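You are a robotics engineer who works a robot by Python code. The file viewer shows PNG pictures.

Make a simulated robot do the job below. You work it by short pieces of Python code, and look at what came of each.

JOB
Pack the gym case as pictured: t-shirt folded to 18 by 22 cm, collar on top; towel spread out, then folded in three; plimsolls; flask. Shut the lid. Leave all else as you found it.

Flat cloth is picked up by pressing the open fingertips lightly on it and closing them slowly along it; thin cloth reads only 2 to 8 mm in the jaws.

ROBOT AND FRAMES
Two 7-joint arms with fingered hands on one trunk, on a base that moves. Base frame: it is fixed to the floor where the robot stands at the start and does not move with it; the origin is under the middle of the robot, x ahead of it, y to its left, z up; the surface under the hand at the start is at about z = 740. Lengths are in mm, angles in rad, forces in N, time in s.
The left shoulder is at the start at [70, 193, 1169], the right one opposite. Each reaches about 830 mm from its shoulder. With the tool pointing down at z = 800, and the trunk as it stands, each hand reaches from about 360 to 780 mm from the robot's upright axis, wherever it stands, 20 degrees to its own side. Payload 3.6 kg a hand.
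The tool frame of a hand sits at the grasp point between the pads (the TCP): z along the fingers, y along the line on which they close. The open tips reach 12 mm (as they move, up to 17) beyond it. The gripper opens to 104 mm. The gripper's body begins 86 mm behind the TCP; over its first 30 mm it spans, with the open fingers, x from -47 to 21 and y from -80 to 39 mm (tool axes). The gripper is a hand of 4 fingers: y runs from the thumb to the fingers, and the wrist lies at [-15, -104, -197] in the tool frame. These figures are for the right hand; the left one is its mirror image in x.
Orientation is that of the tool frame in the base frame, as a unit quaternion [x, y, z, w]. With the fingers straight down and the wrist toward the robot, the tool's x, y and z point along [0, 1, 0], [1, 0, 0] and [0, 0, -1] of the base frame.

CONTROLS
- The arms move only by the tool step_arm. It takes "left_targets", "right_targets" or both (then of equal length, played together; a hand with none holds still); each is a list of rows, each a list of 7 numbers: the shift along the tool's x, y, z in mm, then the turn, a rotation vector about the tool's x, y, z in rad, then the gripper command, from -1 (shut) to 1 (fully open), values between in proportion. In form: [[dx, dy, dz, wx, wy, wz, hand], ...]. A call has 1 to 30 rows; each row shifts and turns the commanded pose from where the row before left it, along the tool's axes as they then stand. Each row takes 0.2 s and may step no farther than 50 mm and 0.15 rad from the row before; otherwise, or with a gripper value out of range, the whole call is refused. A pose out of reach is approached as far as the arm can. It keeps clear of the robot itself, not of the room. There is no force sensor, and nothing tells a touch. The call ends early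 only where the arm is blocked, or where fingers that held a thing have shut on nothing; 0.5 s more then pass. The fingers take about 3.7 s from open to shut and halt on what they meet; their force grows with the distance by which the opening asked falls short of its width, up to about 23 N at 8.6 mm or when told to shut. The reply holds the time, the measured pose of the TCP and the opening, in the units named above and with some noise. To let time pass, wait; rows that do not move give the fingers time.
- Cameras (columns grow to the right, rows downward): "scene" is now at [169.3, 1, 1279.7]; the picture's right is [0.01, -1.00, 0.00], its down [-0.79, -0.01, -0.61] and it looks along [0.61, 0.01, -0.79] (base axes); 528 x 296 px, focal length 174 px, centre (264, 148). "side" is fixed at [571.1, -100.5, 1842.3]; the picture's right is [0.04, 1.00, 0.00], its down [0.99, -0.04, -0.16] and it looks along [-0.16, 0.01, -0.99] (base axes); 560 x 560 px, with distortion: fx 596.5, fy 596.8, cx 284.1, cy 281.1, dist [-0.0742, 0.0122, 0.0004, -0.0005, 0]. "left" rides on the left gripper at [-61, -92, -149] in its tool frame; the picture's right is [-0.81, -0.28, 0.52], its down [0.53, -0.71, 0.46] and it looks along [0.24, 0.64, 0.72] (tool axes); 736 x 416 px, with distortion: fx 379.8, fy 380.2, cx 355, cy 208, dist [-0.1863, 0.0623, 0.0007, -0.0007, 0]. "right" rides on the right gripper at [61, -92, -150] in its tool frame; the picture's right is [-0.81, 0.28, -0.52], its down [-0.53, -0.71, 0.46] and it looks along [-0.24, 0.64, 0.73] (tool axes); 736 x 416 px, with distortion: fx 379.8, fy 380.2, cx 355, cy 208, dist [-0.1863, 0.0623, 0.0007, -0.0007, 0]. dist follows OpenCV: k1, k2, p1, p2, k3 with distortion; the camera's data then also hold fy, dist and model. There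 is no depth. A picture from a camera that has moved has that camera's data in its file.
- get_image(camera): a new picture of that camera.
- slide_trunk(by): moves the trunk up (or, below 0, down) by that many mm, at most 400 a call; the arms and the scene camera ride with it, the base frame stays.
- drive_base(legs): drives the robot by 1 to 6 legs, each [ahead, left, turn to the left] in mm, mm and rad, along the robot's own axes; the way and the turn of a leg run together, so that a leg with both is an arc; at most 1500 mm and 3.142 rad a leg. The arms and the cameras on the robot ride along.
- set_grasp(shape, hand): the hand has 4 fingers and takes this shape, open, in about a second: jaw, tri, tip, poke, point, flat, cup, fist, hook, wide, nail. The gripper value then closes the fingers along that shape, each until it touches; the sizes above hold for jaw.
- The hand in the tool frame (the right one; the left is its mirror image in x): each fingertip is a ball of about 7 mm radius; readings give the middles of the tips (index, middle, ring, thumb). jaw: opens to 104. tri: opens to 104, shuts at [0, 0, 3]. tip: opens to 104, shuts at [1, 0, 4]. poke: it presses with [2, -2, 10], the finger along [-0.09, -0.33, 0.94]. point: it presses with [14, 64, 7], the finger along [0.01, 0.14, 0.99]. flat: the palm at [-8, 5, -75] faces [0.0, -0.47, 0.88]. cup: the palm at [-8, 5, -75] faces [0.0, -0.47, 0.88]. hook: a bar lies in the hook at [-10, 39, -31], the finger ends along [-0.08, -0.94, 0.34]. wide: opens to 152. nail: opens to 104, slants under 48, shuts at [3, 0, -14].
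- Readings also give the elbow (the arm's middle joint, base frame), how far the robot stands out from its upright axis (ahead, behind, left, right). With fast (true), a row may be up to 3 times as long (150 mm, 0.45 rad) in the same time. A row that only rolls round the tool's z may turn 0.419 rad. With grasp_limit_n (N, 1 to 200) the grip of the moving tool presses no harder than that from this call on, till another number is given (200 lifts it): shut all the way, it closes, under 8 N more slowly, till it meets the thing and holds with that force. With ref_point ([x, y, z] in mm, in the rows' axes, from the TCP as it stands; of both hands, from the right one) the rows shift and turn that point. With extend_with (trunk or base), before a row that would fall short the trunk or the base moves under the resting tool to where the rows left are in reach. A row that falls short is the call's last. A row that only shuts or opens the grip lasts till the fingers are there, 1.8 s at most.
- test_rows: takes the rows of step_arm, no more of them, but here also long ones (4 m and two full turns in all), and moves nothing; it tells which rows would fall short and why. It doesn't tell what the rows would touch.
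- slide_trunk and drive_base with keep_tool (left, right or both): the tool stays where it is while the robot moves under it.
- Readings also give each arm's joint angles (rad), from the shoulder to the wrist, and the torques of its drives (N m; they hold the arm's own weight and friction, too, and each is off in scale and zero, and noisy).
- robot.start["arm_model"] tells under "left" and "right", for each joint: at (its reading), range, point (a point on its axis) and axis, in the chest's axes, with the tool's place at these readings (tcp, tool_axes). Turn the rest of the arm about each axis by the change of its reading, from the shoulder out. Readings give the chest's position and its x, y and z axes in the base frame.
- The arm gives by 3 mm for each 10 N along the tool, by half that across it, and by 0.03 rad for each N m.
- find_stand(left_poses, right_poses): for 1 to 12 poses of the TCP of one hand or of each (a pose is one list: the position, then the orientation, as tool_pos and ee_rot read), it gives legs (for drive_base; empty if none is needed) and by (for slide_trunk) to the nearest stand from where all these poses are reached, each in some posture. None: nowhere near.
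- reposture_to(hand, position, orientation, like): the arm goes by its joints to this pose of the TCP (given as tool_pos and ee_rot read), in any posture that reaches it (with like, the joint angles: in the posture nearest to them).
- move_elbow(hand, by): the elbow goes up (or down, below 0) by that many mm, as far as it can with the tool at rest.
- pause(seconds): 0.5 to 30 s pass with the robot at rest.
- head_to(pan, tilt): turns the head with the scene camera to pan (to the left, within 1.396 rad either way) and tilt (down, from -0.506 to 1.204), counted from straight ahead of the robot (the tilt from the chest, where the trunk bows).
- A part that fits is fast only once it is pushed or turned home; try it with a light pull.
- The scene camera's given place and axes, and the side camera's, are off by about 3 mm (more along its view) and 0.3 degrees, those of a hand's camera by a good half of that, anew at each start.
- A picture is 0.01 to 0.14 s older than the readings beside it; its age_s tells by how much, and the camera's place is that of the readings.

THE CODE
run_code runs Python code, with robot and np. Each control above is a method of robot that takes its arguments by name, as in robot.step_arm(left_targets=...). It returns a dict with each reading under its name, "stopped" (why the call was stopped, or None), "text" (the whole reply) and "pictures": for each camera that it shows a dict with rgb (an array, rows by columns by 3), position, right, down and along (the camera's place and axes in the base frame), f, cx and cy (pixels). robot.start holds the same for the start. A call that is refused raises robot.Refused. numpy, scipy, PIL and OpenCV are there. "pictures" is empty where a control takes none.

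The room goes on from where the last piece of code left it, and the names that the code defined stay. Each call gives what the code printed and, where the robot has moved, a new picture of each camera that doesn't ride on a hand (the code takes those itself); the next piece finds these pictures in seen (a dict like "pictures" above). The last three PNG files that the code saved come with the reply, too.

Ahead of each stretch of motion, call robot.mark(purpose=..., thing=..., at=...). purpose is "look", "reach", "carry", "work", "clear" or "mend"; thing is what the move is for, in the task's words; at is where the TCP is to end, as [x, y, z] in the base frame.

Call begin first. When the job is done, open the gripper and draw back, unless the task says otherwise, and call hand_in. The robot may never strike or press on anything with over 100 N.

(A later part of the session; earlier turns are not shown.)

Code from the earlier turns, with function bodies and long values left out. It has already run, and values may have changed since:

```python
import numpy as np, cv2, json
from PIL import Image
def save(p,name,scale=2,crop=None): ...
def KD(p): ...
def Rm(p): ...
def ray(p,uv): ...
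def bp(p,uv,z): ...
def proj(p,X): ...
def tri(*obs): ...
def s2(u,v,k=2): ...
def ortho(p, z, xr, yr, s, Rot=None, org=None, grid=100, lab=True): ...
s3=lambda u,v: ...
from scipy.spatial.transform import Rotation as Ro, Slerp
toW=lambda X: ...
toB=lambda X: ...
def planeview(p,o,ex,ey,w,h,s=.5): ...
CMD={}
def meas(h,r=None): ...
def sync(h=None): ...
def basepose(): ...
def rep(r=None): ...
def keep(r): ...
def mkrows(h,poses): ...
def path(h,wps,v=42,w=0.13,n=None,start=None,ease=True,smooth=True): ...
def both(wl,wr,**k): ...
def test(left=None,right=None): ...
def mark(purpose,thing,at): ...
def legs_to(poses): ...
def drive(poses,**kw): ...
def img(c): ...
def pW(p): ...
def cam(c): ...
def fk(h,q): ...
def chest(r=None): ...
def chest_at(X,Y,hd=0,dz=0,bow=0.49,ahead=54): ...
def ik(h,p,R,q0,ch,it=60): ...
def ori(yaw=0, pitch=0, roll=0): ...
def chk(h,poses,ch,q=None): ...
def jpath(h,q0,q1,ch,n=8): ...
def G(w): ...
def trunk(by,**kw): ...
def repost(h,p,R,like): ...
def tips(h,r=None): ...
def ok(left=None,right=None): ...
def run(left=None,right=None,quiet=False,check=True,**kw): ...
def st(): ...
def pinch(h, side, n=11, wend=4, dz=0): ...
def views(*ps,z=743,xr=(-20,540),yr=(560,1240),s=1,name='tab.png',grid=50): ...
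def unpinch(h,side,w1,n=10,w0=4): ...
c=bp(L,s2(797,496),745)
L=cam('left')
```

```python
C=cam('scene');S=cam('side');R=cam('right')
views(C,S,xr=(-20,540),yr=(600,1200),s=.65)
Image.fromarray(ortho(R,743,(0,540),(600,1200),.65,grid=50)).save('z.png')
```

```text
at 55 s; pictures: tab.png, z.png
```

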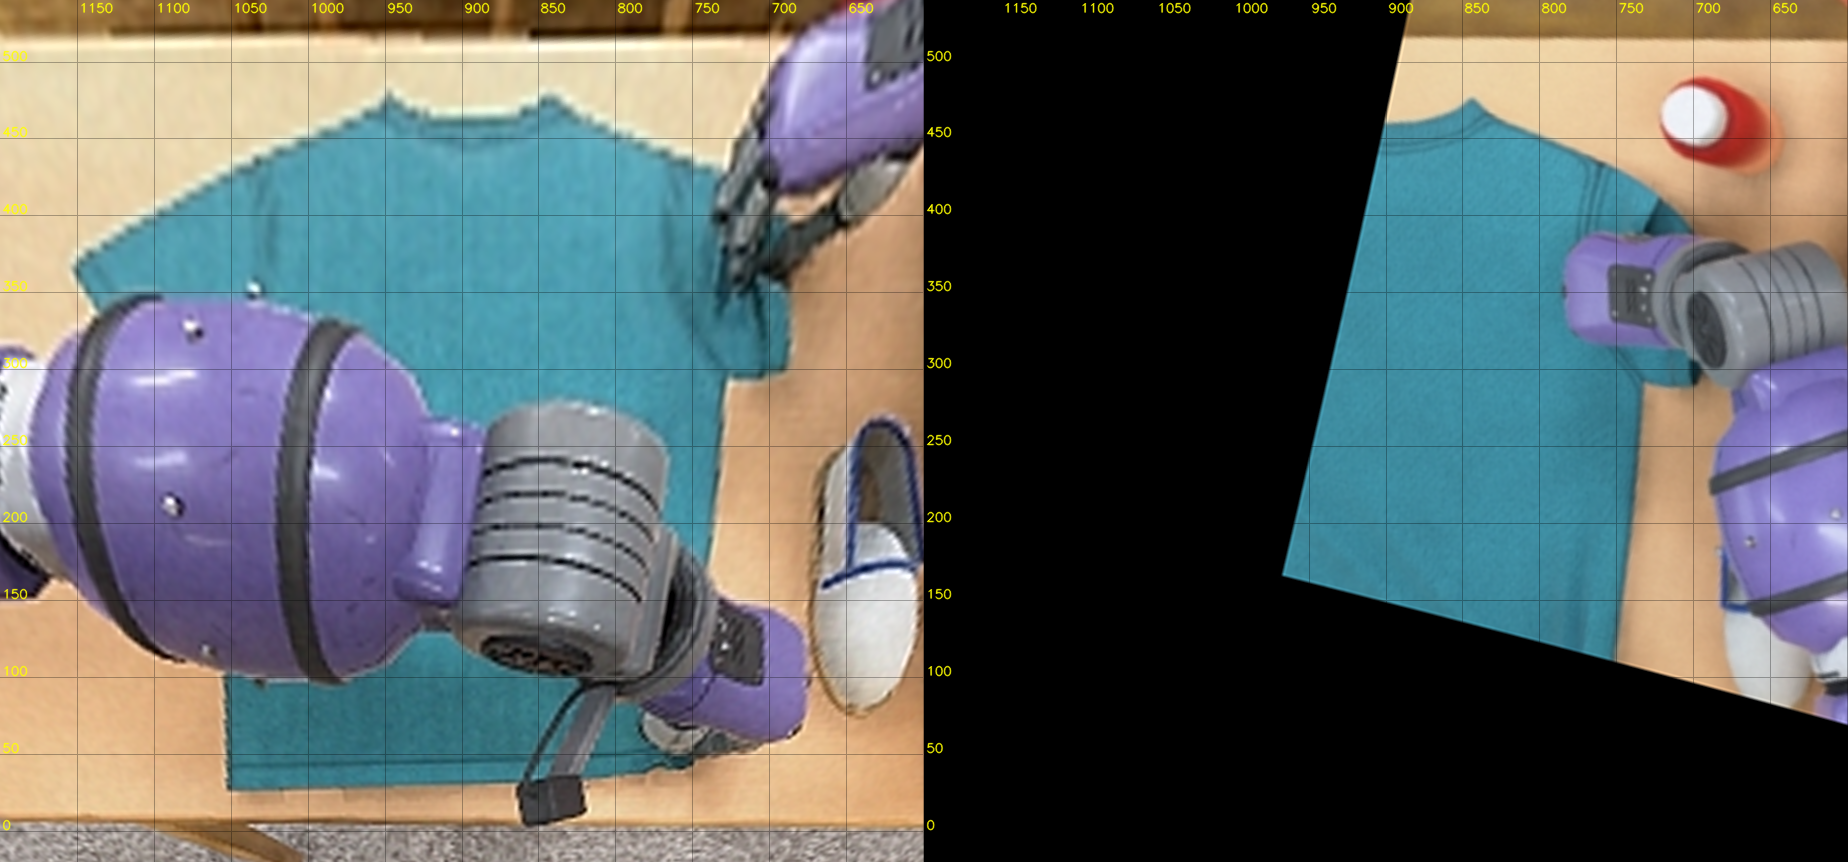

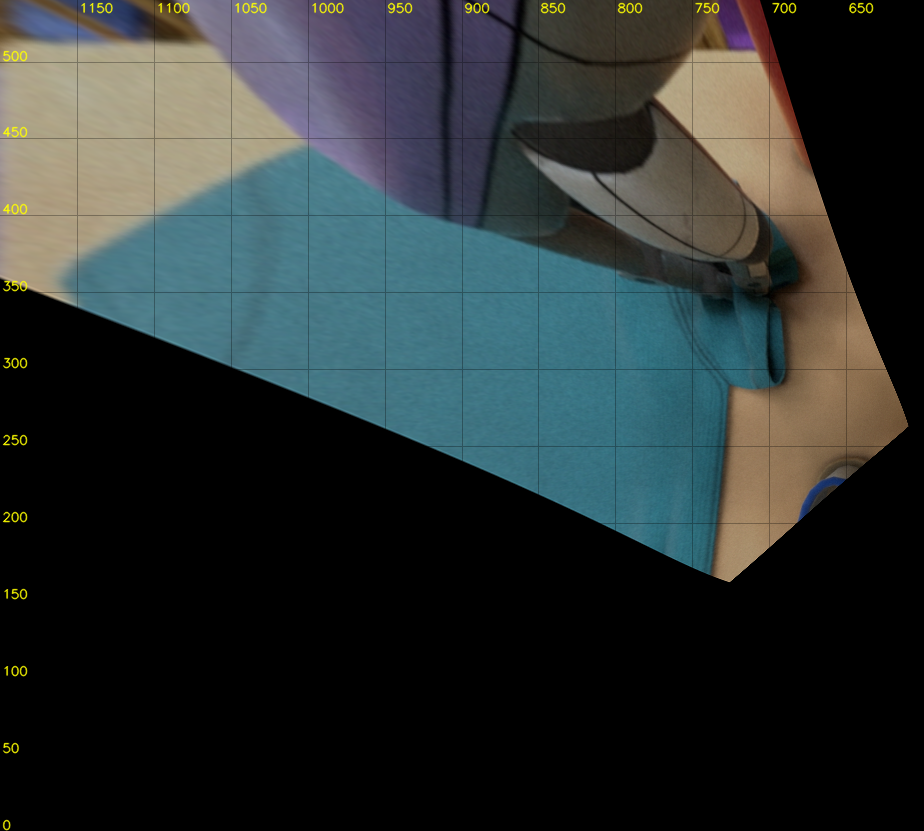

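```python
def arc(h,p1,R1,H,n=16,sh=1.0):
    p0,R0_,g=CMD[h]; p1=np.array(p1,float); sl=Slerp([0,1],Ro.from_matrix([R0_,R1])); out=[]
    for i in range(1,n+1):
        u=i/n; u=0.5*u+0.5*(3*u*u-2*u**3); a=np.pi*u; s=(1-np.cos(a))/2
        p=p0+(p1-p0)*s+np.array([0,0,H*np.sin(a)**sh if i<n else 0]); out.append((p,sl(u).as_matrix(),g))
    return out
D=dict(left=arc('left',[46,838,766],ori(-90,35),32),right=arc('right',[352,890,768],ori(90,-28,-8),72))
run(**D); st()
C=cam('scene');S=cam('side');R=cam('right');L=cam('left')
views(C,S,xr=(-20,540),yr=(600,1200),s=.65);save(L,'l.png',1.5);save(R,'r.png',1.5)
```

```text
t 58.6 stopped: None
left [ 46.1 837.  767. ] cmd-meas [-0.1  1.  -1. ] rot err 0.007 w 0.7 elbow [  47.3 1297.8  991. ]
right [353.  889.2 766.8] cmd-meas [-1.   0.8  1.2] rot err 0.005 w 1.8 elbow [ 131.6  689.3 1005. ]
left tips [[-2.9, 10.1, 5.2], [10.6, 5.8, 3.0], [27.7, 1.3, -0.2], [0.2, -0.6, -0.5]] 
  W [[43.2, 825.7, 768.6], [56.7, 830.5, 767.9], [73.8, 836.0, 767.9], [46.3, 837.8, 767.1]] tau [9.21, 3.17, 5.77, 2.8, -0.27, 0.63, 0.05]
right tips [[4.6, 9.4, 4.0], [-11.1, 6.0, 3.2], [-26.8, 2.8, 0.0], [0.0, -3.3, -0.3]] 
  W [[349.0, 895.3, 758.3], [364.5, 893.7, 762.6], [379.6, 893.3, 768.8], [353.0, 886.4, 768.6]] tau [17.61, -0.8, 5.0, 1.74, -0.05, 0.34, -0.03]
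at 59 s; pictures: scene, side, tab.png, l.png, r.png
```

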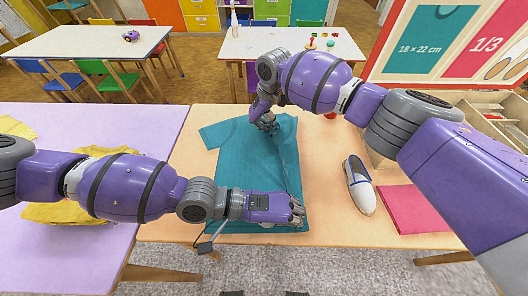

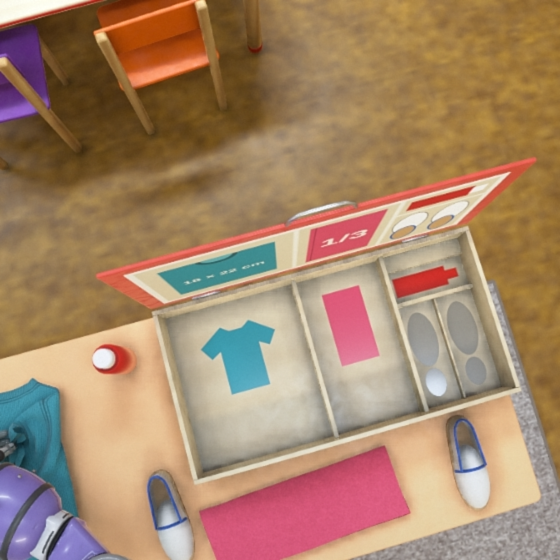

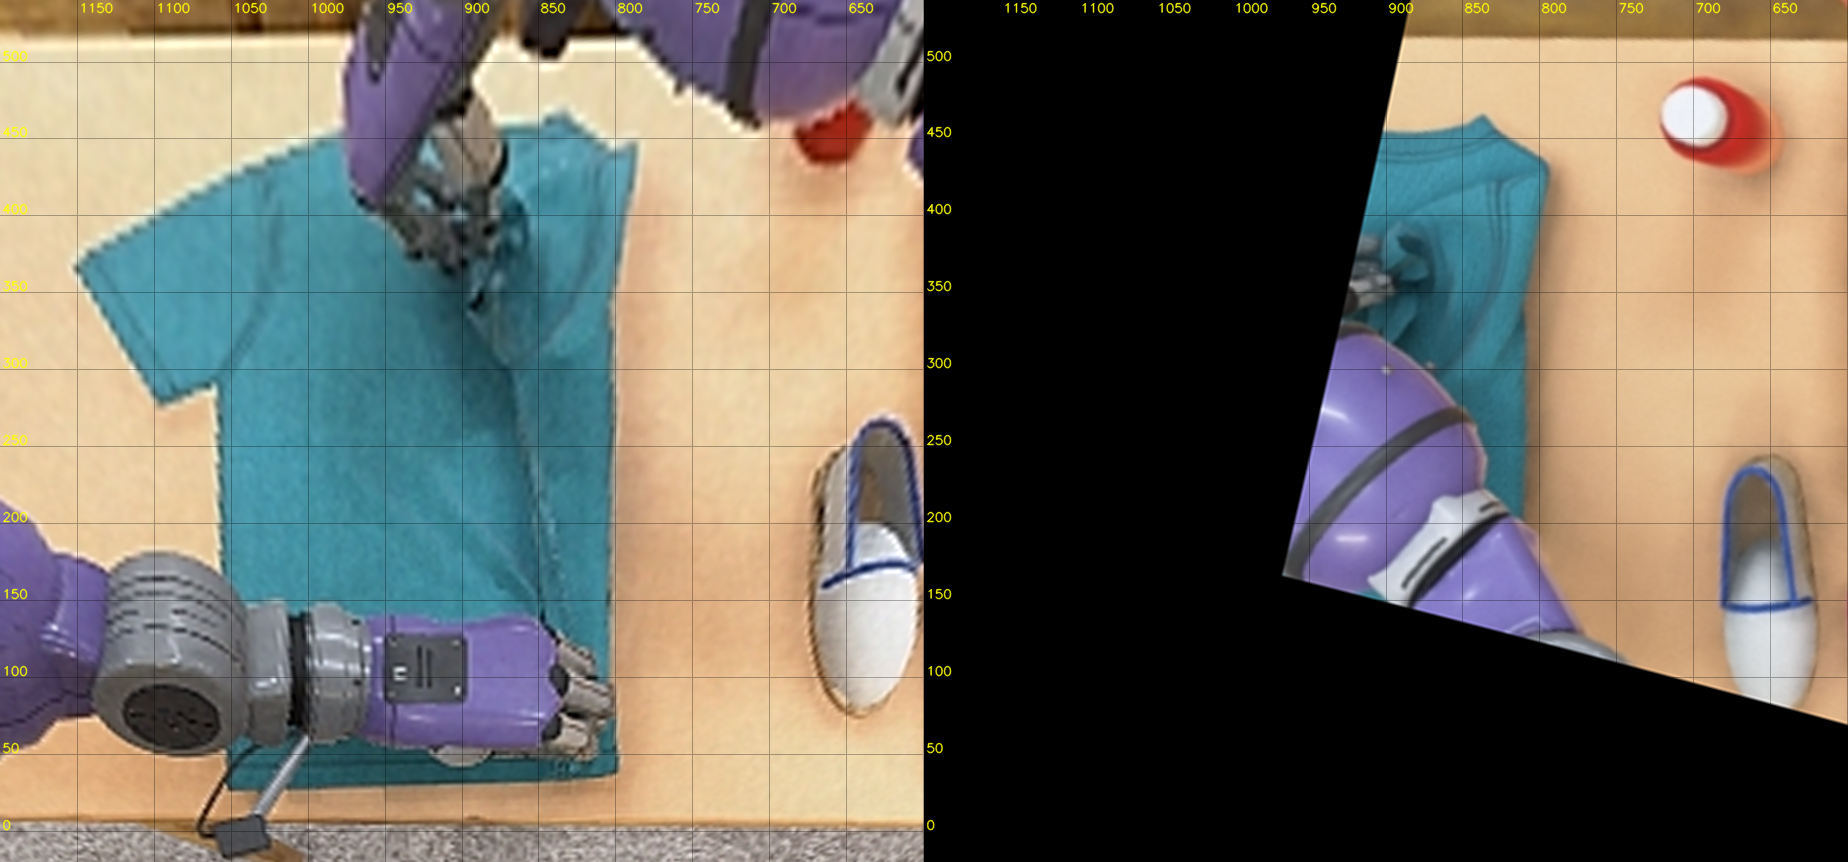

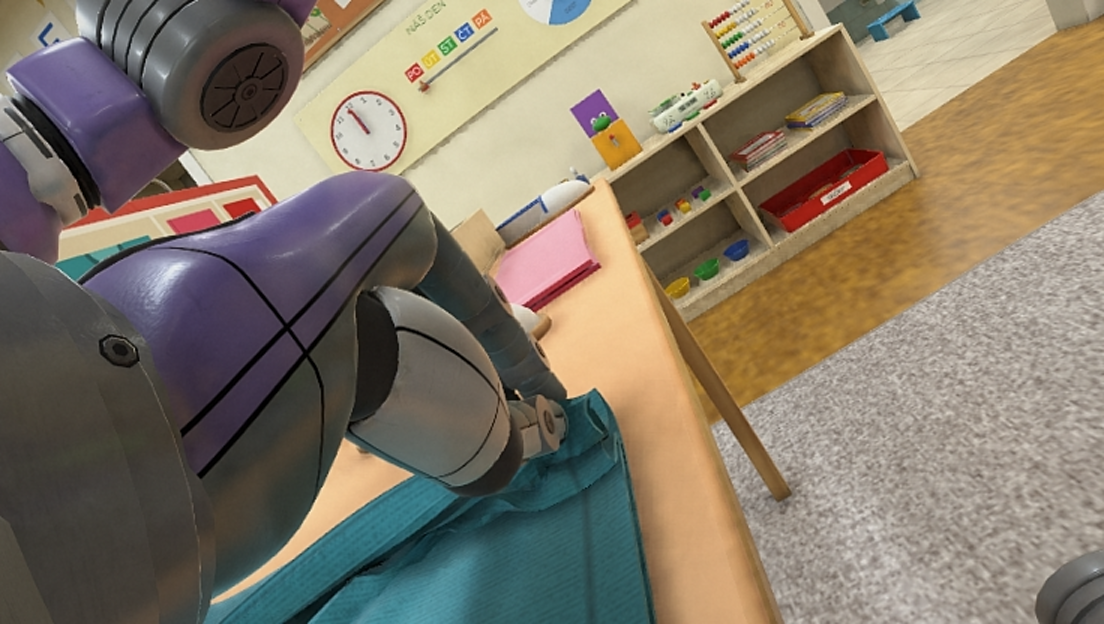

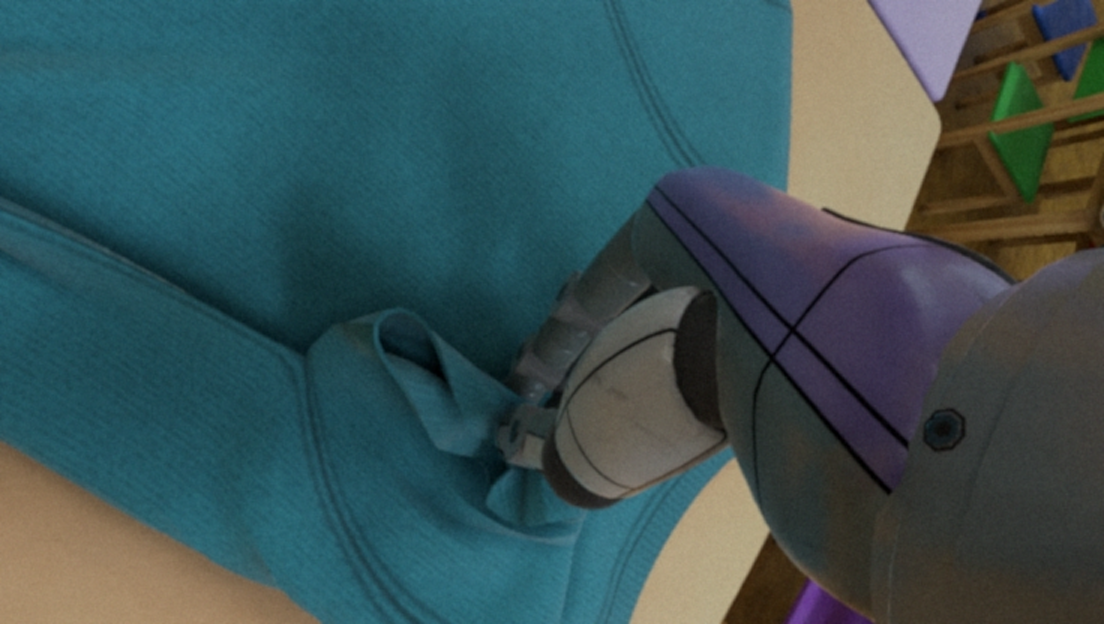

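```python
mark('clear','t-shirt, right side',[300,860,880])
lp=path('left',[([46,841,766],None,-1),([46,850,768],None,G(26)),([50,875,778],None,G(28))],n=7,ease=False,smooth=False)
rp=path('right',[([354,897,767],None,-1),([354,906,771],None,G(30)),([354,935,782],None,G(30))],n=7,ease=False,smooth=False)
l2=path('left',[([100,1000,850],ori(-90,15),G(26)),([190,1120,900],ori(-90,0,4),G(26))],start=lp[-1],n=11)
r2=path('right',[([330,920,850],ori(90,-15,-4),G(24)),([200,830,890],ori(90,0),G(22))],start=rp[-1],n=11)
run(left=lp+l2,right=rp+r2)
C=cam('scene');S=cam('side');R=cam('right');L=cam('left')
views(C,S,xr=(-20,540),yr=(600,1200),s=.65);save(L,'l.png',1.5);save(R,'r.png',1.5)
```

```text
t 63.0 stopped: None
left [ 189.3 1121.   898.9] cmd-meas [ 0.7 -1.   1.1] rot err 0.007 w 26.6 elbow [ -49.8 1381.8 1138. ]
right [200.2 829.7 889.1] cmd-meas [-0.2  0.3  0.9] rot err 0.004 w 20.2 elbow [  48.7  502.5 1004. ]
at 63 s; pictures: scene, side, tab.png, l.png, r.png
```

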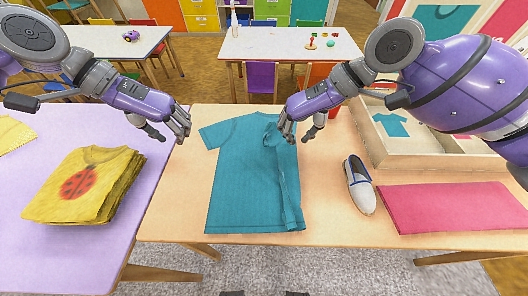

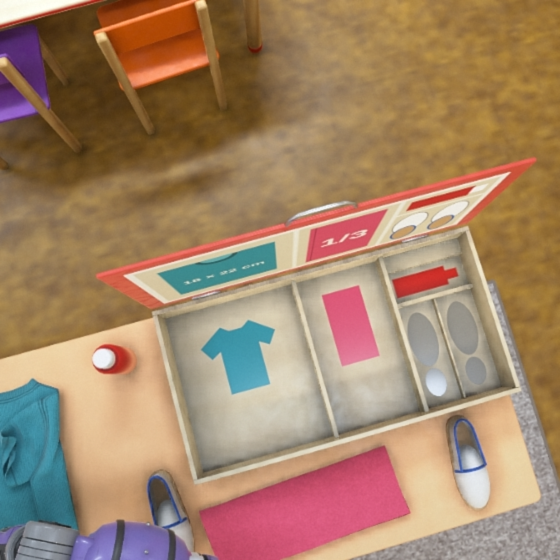

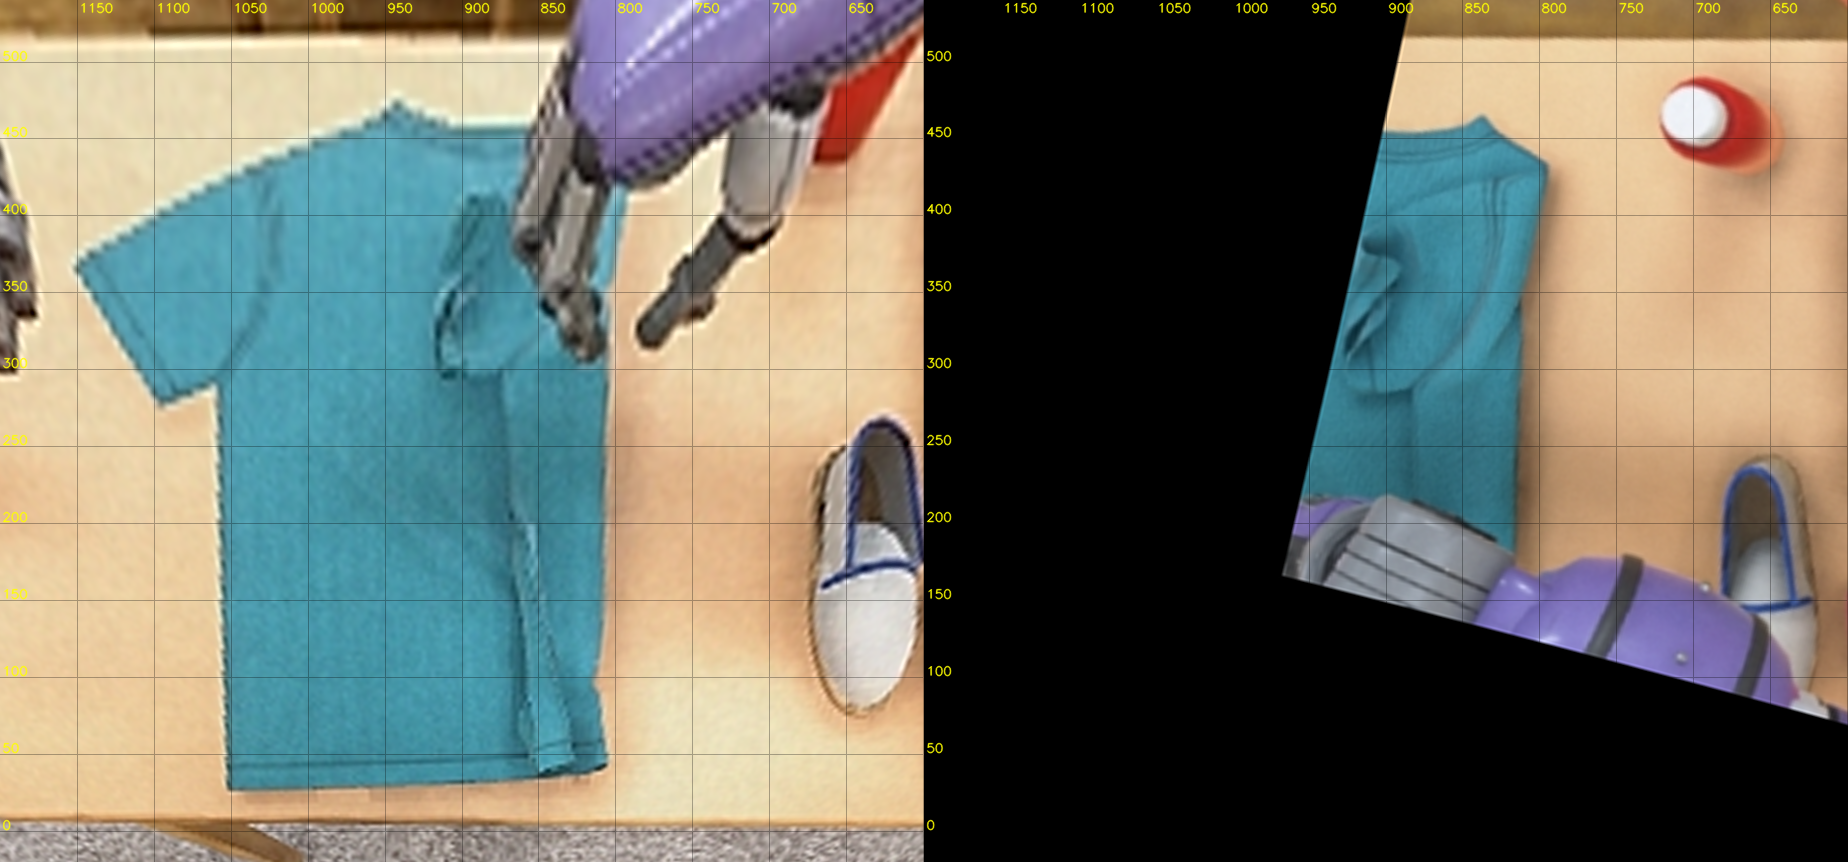

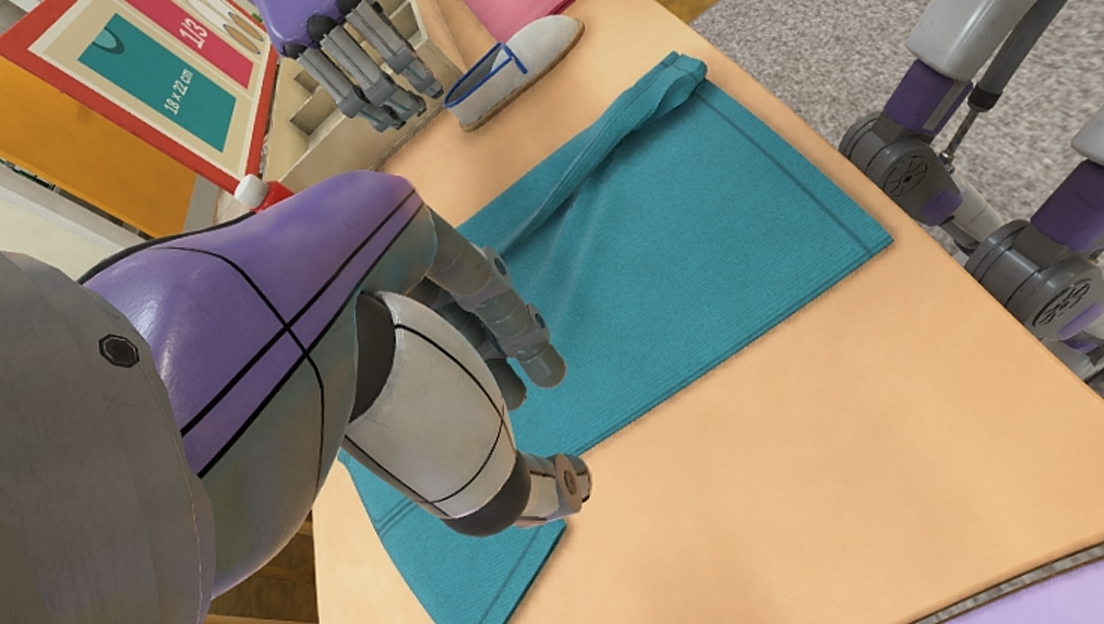

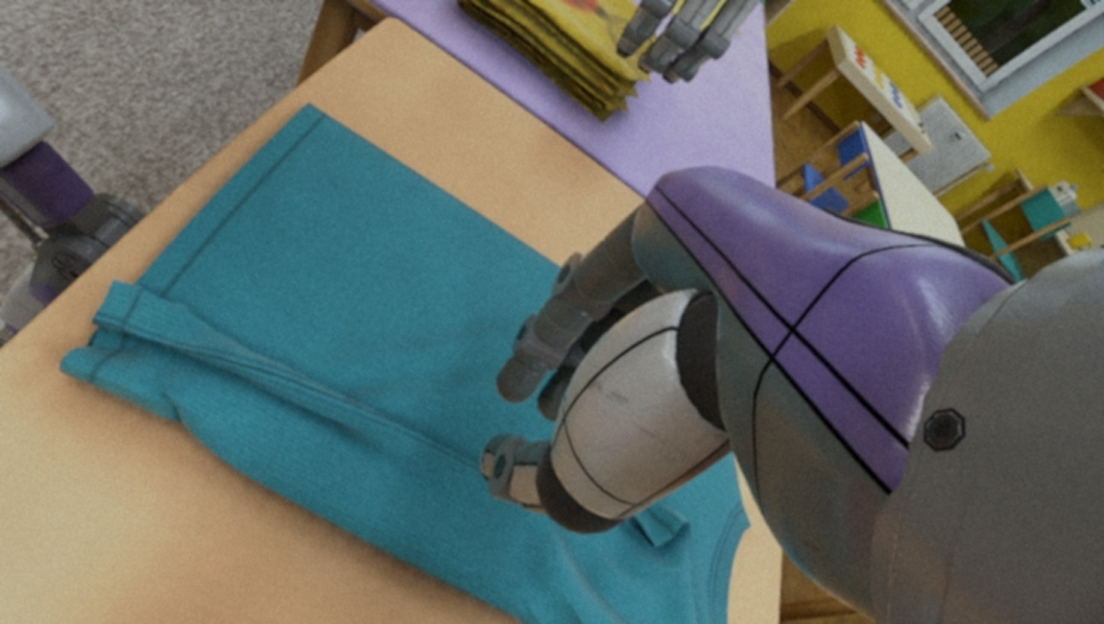

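```python
L4,R4,C4,S4=L,R,C,S
save(L4,'l.png',8,(380,15,500,110));save(R4,'r.png',7,(30,170,180,310))
k=1.5
print('hemL',tri((L4,s2(894,240,k)),(R4,s2(309,104,k))))
print('stub tip',tri((L4,s2(672,52,k)),(R4,s2(93,321,k))))
print('stub fold',tri((L4,s2(706,66,k)),(R4,s2(113,282,k))))
print('sleeve low',bp(L4,s2(565,521,k),743))
Image.fromarray(np.hstack([ortho(p,743,(0,520),(760,1200),.5,grid=50) for p in (L4,R4)])).save('tab.png')
```

```text
hemL (array([  24.8, 1050.9,  742.4]), [array([ 0.6, -0.7]), array([0.5, 0.5])])
stub tip (array([ 41.1, 827.6, 773.3]), [array([ 1.1, -1.6]), array([2.9, 2. ])])
stub fold (array([ 29.6, 852.8, 761.6]), [array([ 0.7, -1. ]), array([1.6, 1.2])])
sleeve low [ 271.9 1090.3  743. ]
at 63 s; pictures: l.png, r.png, tab.png
```

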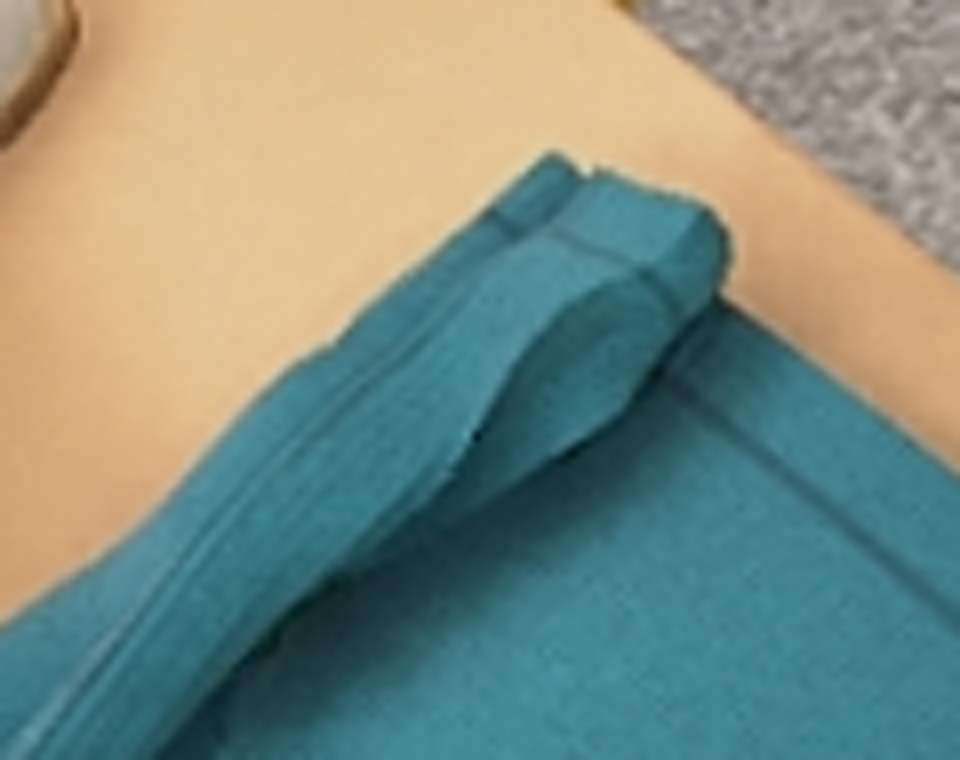

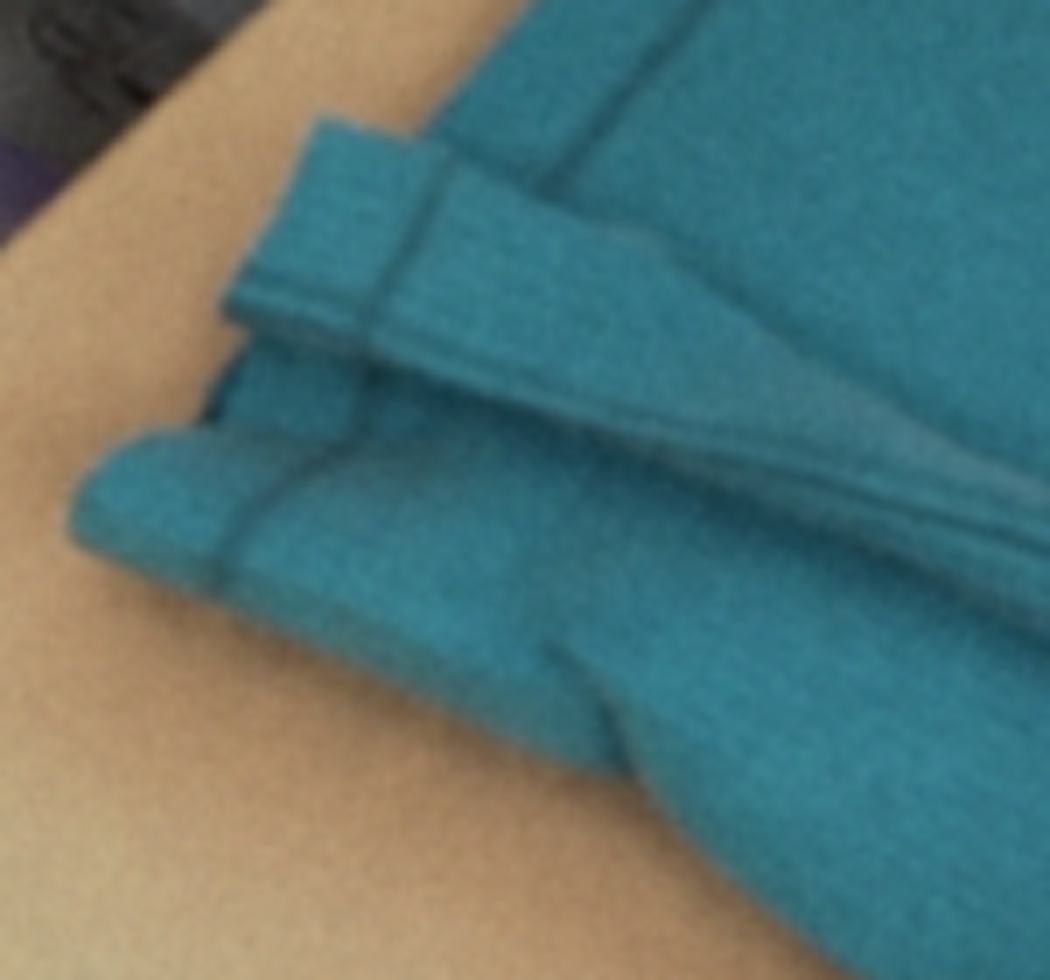

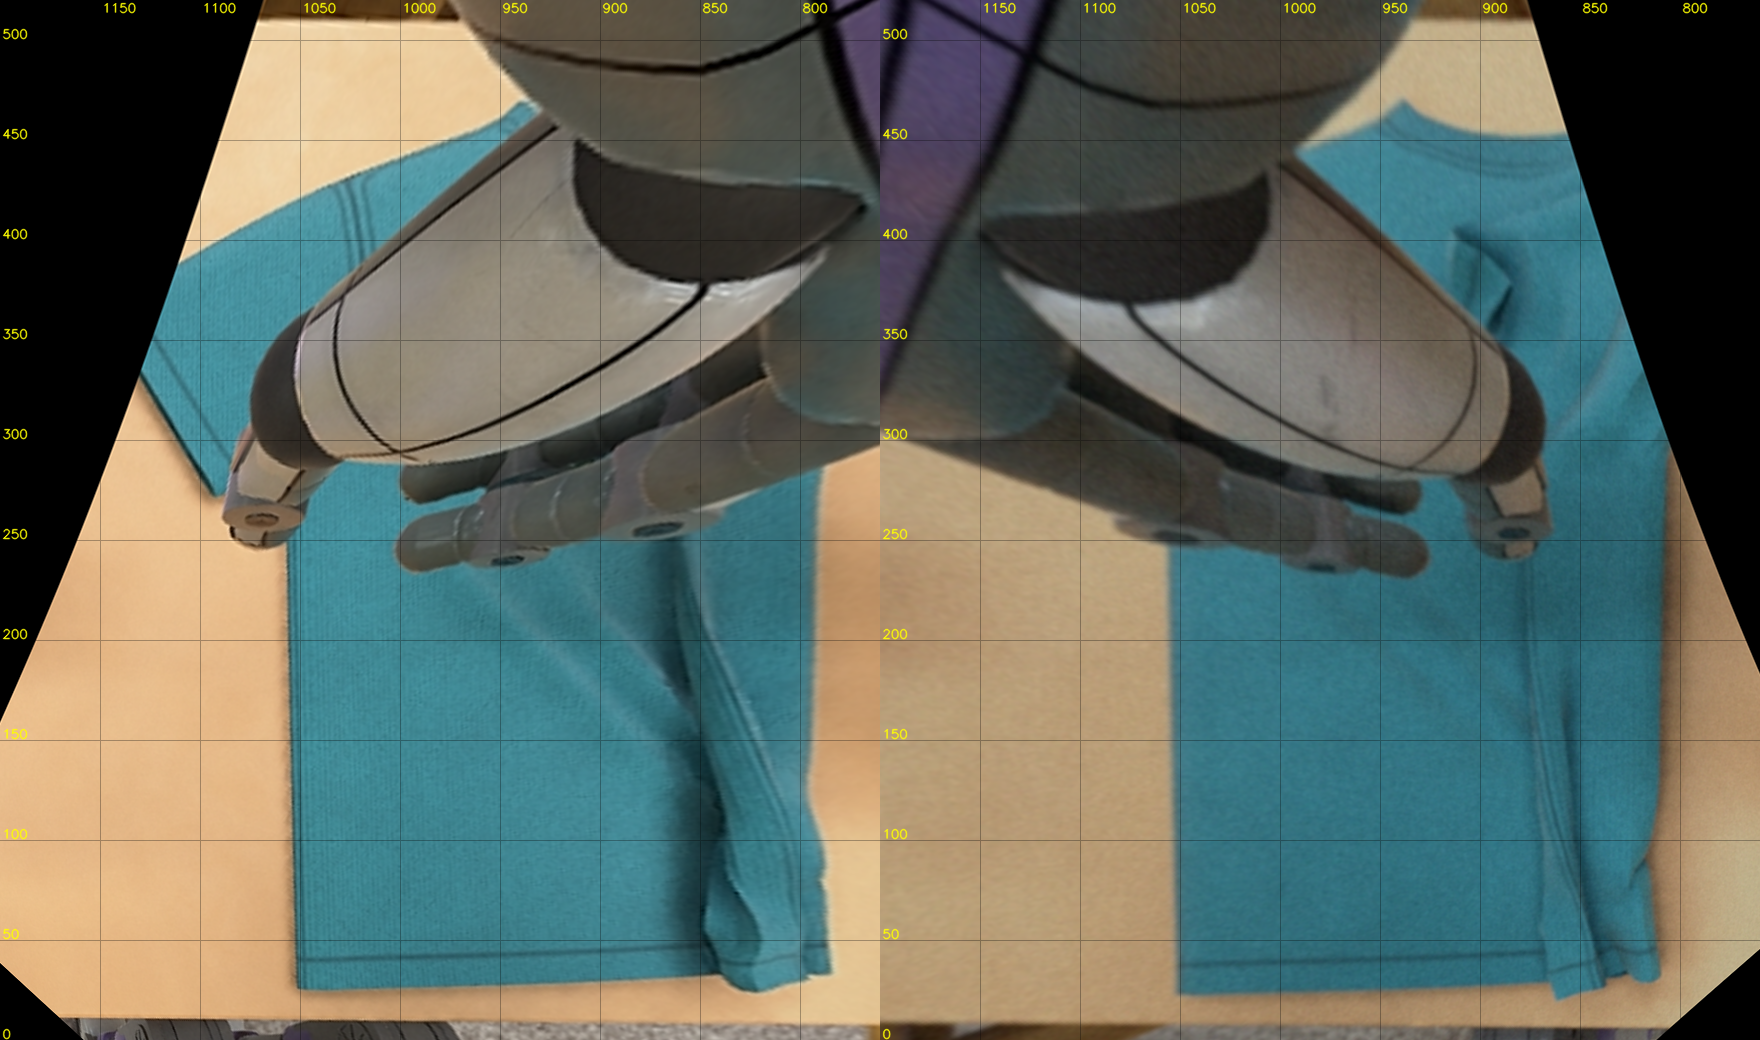

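```python
mark('work','t-shirt: smooth the folded right side',[58,900,767])
r1=path('right',[([320,828,800],ori(90,0,-3),G(22)),([345,842,768],ori(90,0,-3))],n=7)
r2=path('right',[([345,945,766],)],start=r1[-1],n=6,ease=False)
r3=path('right',[([320,950,800],),([180,860,830],ori(90)),([66,796,800],),([58,797,767],)],start=r2[-1],n=14)
r4=path('right',[([58,885,766],)],start=r3[-1],n=6,ease=False)
r5=path('right',[([50,960,785],),([45,1031,768],ori(90,0.7))],start=r4[-1],n=6)
run(right=r1+r2+r3[:4],quiet=True)
mark('reach','t-shirt, left cuff and hem corner',[45,1031,752])
lp=path('left',[([343,1114,768],ori(-90,2,8),G(22))],n=14)
run(left=lp,right=r3[4:]+r4+r5); st()
C=cam('scene');S=cam('side');R=cam('right');L=cam('left')
views(C,S,xr=(-20,540),yr=(600,1200),s=.65)
Image.fromarray(np.hstack([ortho(L,743,(240,440),(1000,1200),.25,grid=20),ortho(R,743,(-20,180),(900,1100),.25,grid=20)])).save('z.png')
```

```text
t 71.7 stopped: None
left [ 342.3 1113.8  766.9] cmd-meas [0.7 0.2 1.1] rot err 0.006 w 23.8 elbow [  70.2 1295.4 1068. ]
right [  47.  1032.3  766.5] cmd-meas [-2.  -1.3  1.5] rot err 0.008 w 20.9 elbow [ 56.8 647.6 884. ]
left tips [[-6.6, 18.5, 3.7], [11.2, 19.6, 4.6], [27.1, 18.6, 0.0], [-0.4, -19.7, 3.2]] 
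  W [[336.3, 1095.1, 763.1], [354.0, 1094.1, 764.7], [369.1, 1095.4, 771.4], [342.3, 1133.3, 762.9]] tau [16.02, 2.8, 6.87, -1.47, 0.17, -0.08, -0.07]
right tips [[5.7, 17.9, 3.8], [-11.7, 17.9, 3.4], [-27.0, 19.0, 0.6], [-0.3, -18.9, 3.4]] 
  W [[41.4, 1050.2, 762.9], [58.8, 1050.1, 763.2], [74.1, 1051.1, 766.0], [47.1, 1013.4, 762.9]] tau [10.0, -1.01, 4.87, 4.08, -0.08, 0.73, -0.03]
at 72 s; pictures: scene, side, tab.png, z.png
```

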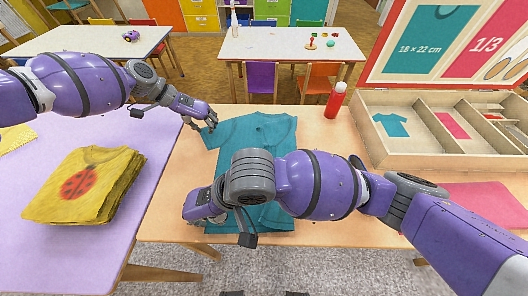

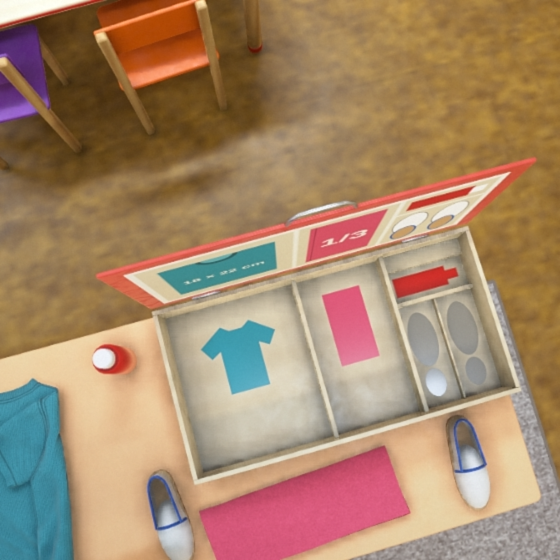

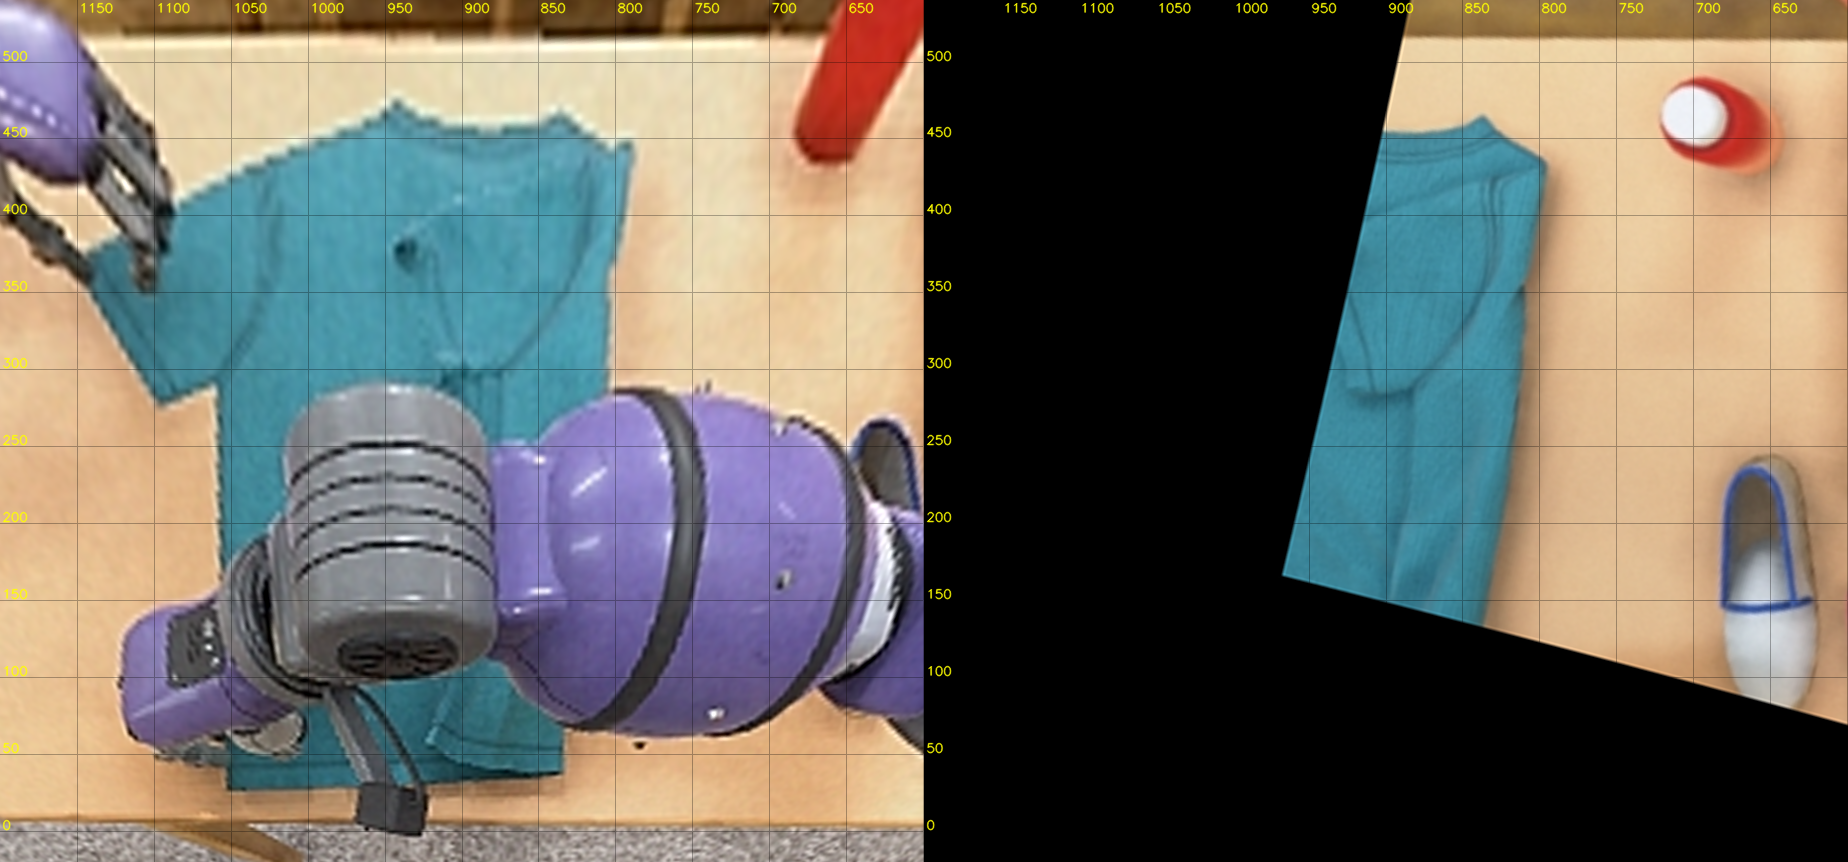

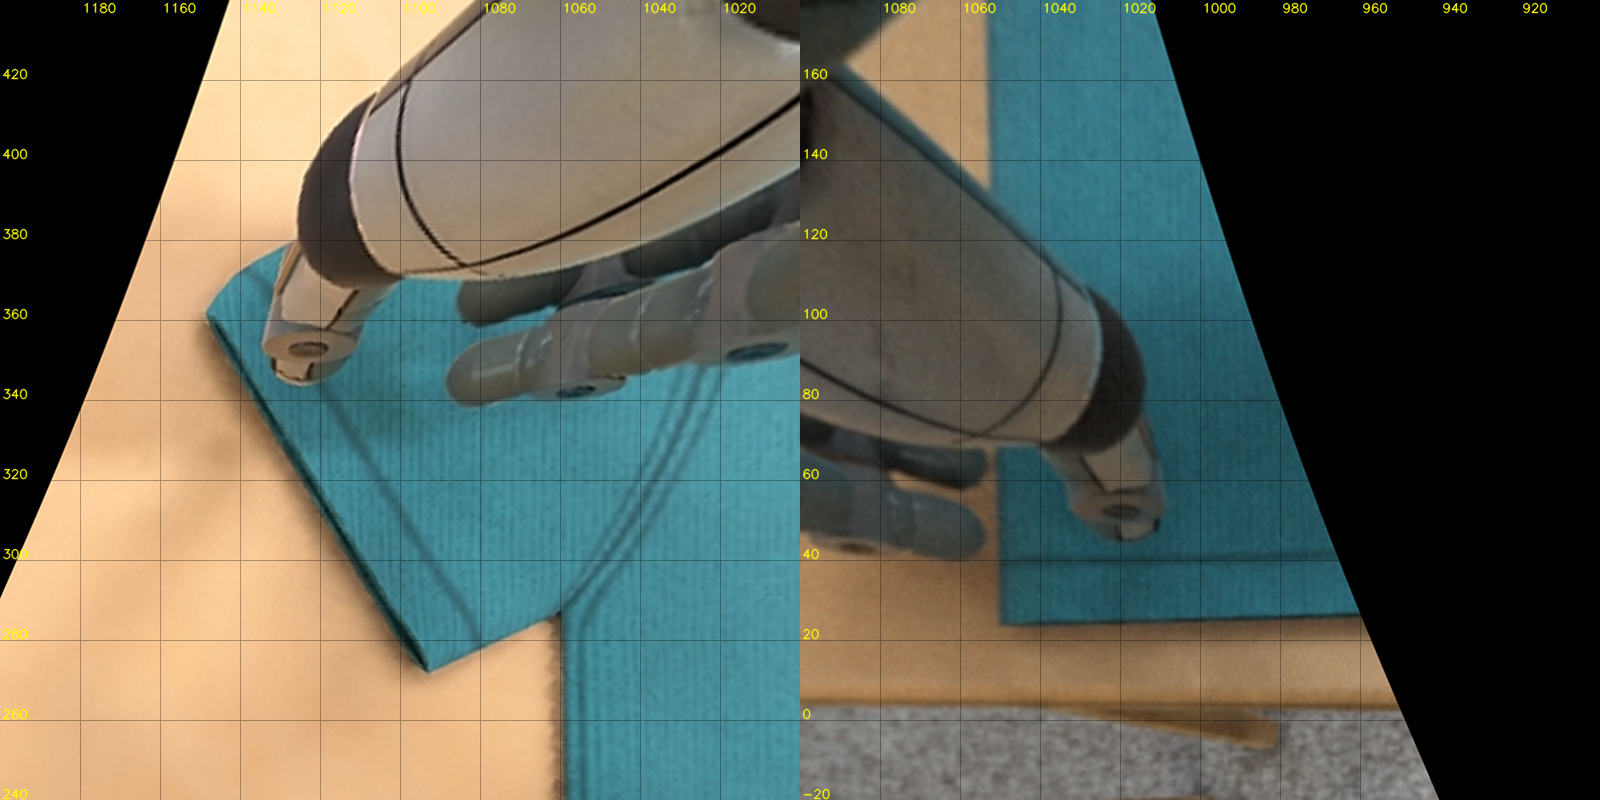

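```python
mark('work','t-shirt: pinch and fold the left side in',[343,869,770])
run(**both([([343,1115,752],)],[([42,1028,752],)],v=6),quiet=True); st()
run(left=pinch('left',1,n=7,wend=0),right=pinch('right',-1,n=7,wend=0)); st()
D=dict(left=arc('left',[341,869,774],ori(-90,-28,8),92,n=18),right=arc('right',[40,930,766],ori(90,35),36,n=18))
print(ok(**D))
C=cam('scene');R=cam('right');L=cam('left')
save(L,'l.png',1.5);save(R,'r.png',1.5);views(C,xr=(-20,540),yr=(600,1200),s=.65)
```

```text
left tips [[-6.6, 18.5, 3.7], [11.2, 19.6, 4.6], [27.1, 18.6, 0.0], [-0.4, -19.5, 3.2]] 
  W [[336.4, 1095.7, 749.8], [354.2, 1094.7, 751.4], [369.2, 1095.9, 758.1], [342.4, 1133.7, 749.6]] tau [14.44, 2.94, 4.93, -0.27, -0.21, -0.23, -0.03]
right tips [[5.7, 17.9, 3.8], [-11.7, 17.9, 3.4], [-27.0, 19.0, 0.6], [-0.8, -17.5, 2.7]] 
  W [[38.6, 1047.1, 749.6], [56.0, 1047.0, 750.0], [71.3, 1047.9, 752.8], [44.8, 1011.6, 750.3]] tau [8.99, -1.1, 2.68, 3.16, 0.17, 0.1, 0.02]
t 75.4 stopped: None
left [ 342.4 1102.4  752.6] cmd-meas [ 0.6  1.6 -0.6] rot err 0.010 w 3.6 elbow [  74.8 1288.1 1060. ]
right [  43.6 1018.4  752.2] cmd-meas [-1.6 -1.4 -0.2] rot err 0.007 w 5.8 elbow [ 46.5 630.6 879. ]
left tips [[-3.8, 9.6, 3.7], [12.0, 4.6, 2.0], [26.6, 4.3, 0.0], [1.0, -2.2, 0.7]] 
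  W [[339.2, 1092.6, 748.8], [354.6, 1097.8, 752.5], [368.8, 1098.3, 756.4], [343.5, 1104.6, 751.9]] tau [14.35, 4.07, 5.87, -1.36, -0.11, -0.38, -0.06]
right tips [[7.0, 11.6, 4.2], [-9.7, 7.9, 2.1], [-26.1, 5.9, 0.2], [2.1, -1.6, -0.7]] 
  W [[36.7, 1030.1, 748.2], [53.4, 1026.2, 750.2], [69.8, 1024.1, 752.1], [41.5, 1016.8, 752.9]] tau [9.12, -0.57, 3.18, 3.25, 0.29, 0.09, -0.02]
True
at 75 s; pictures: scene, side, l.png, r.png, tab.png
```

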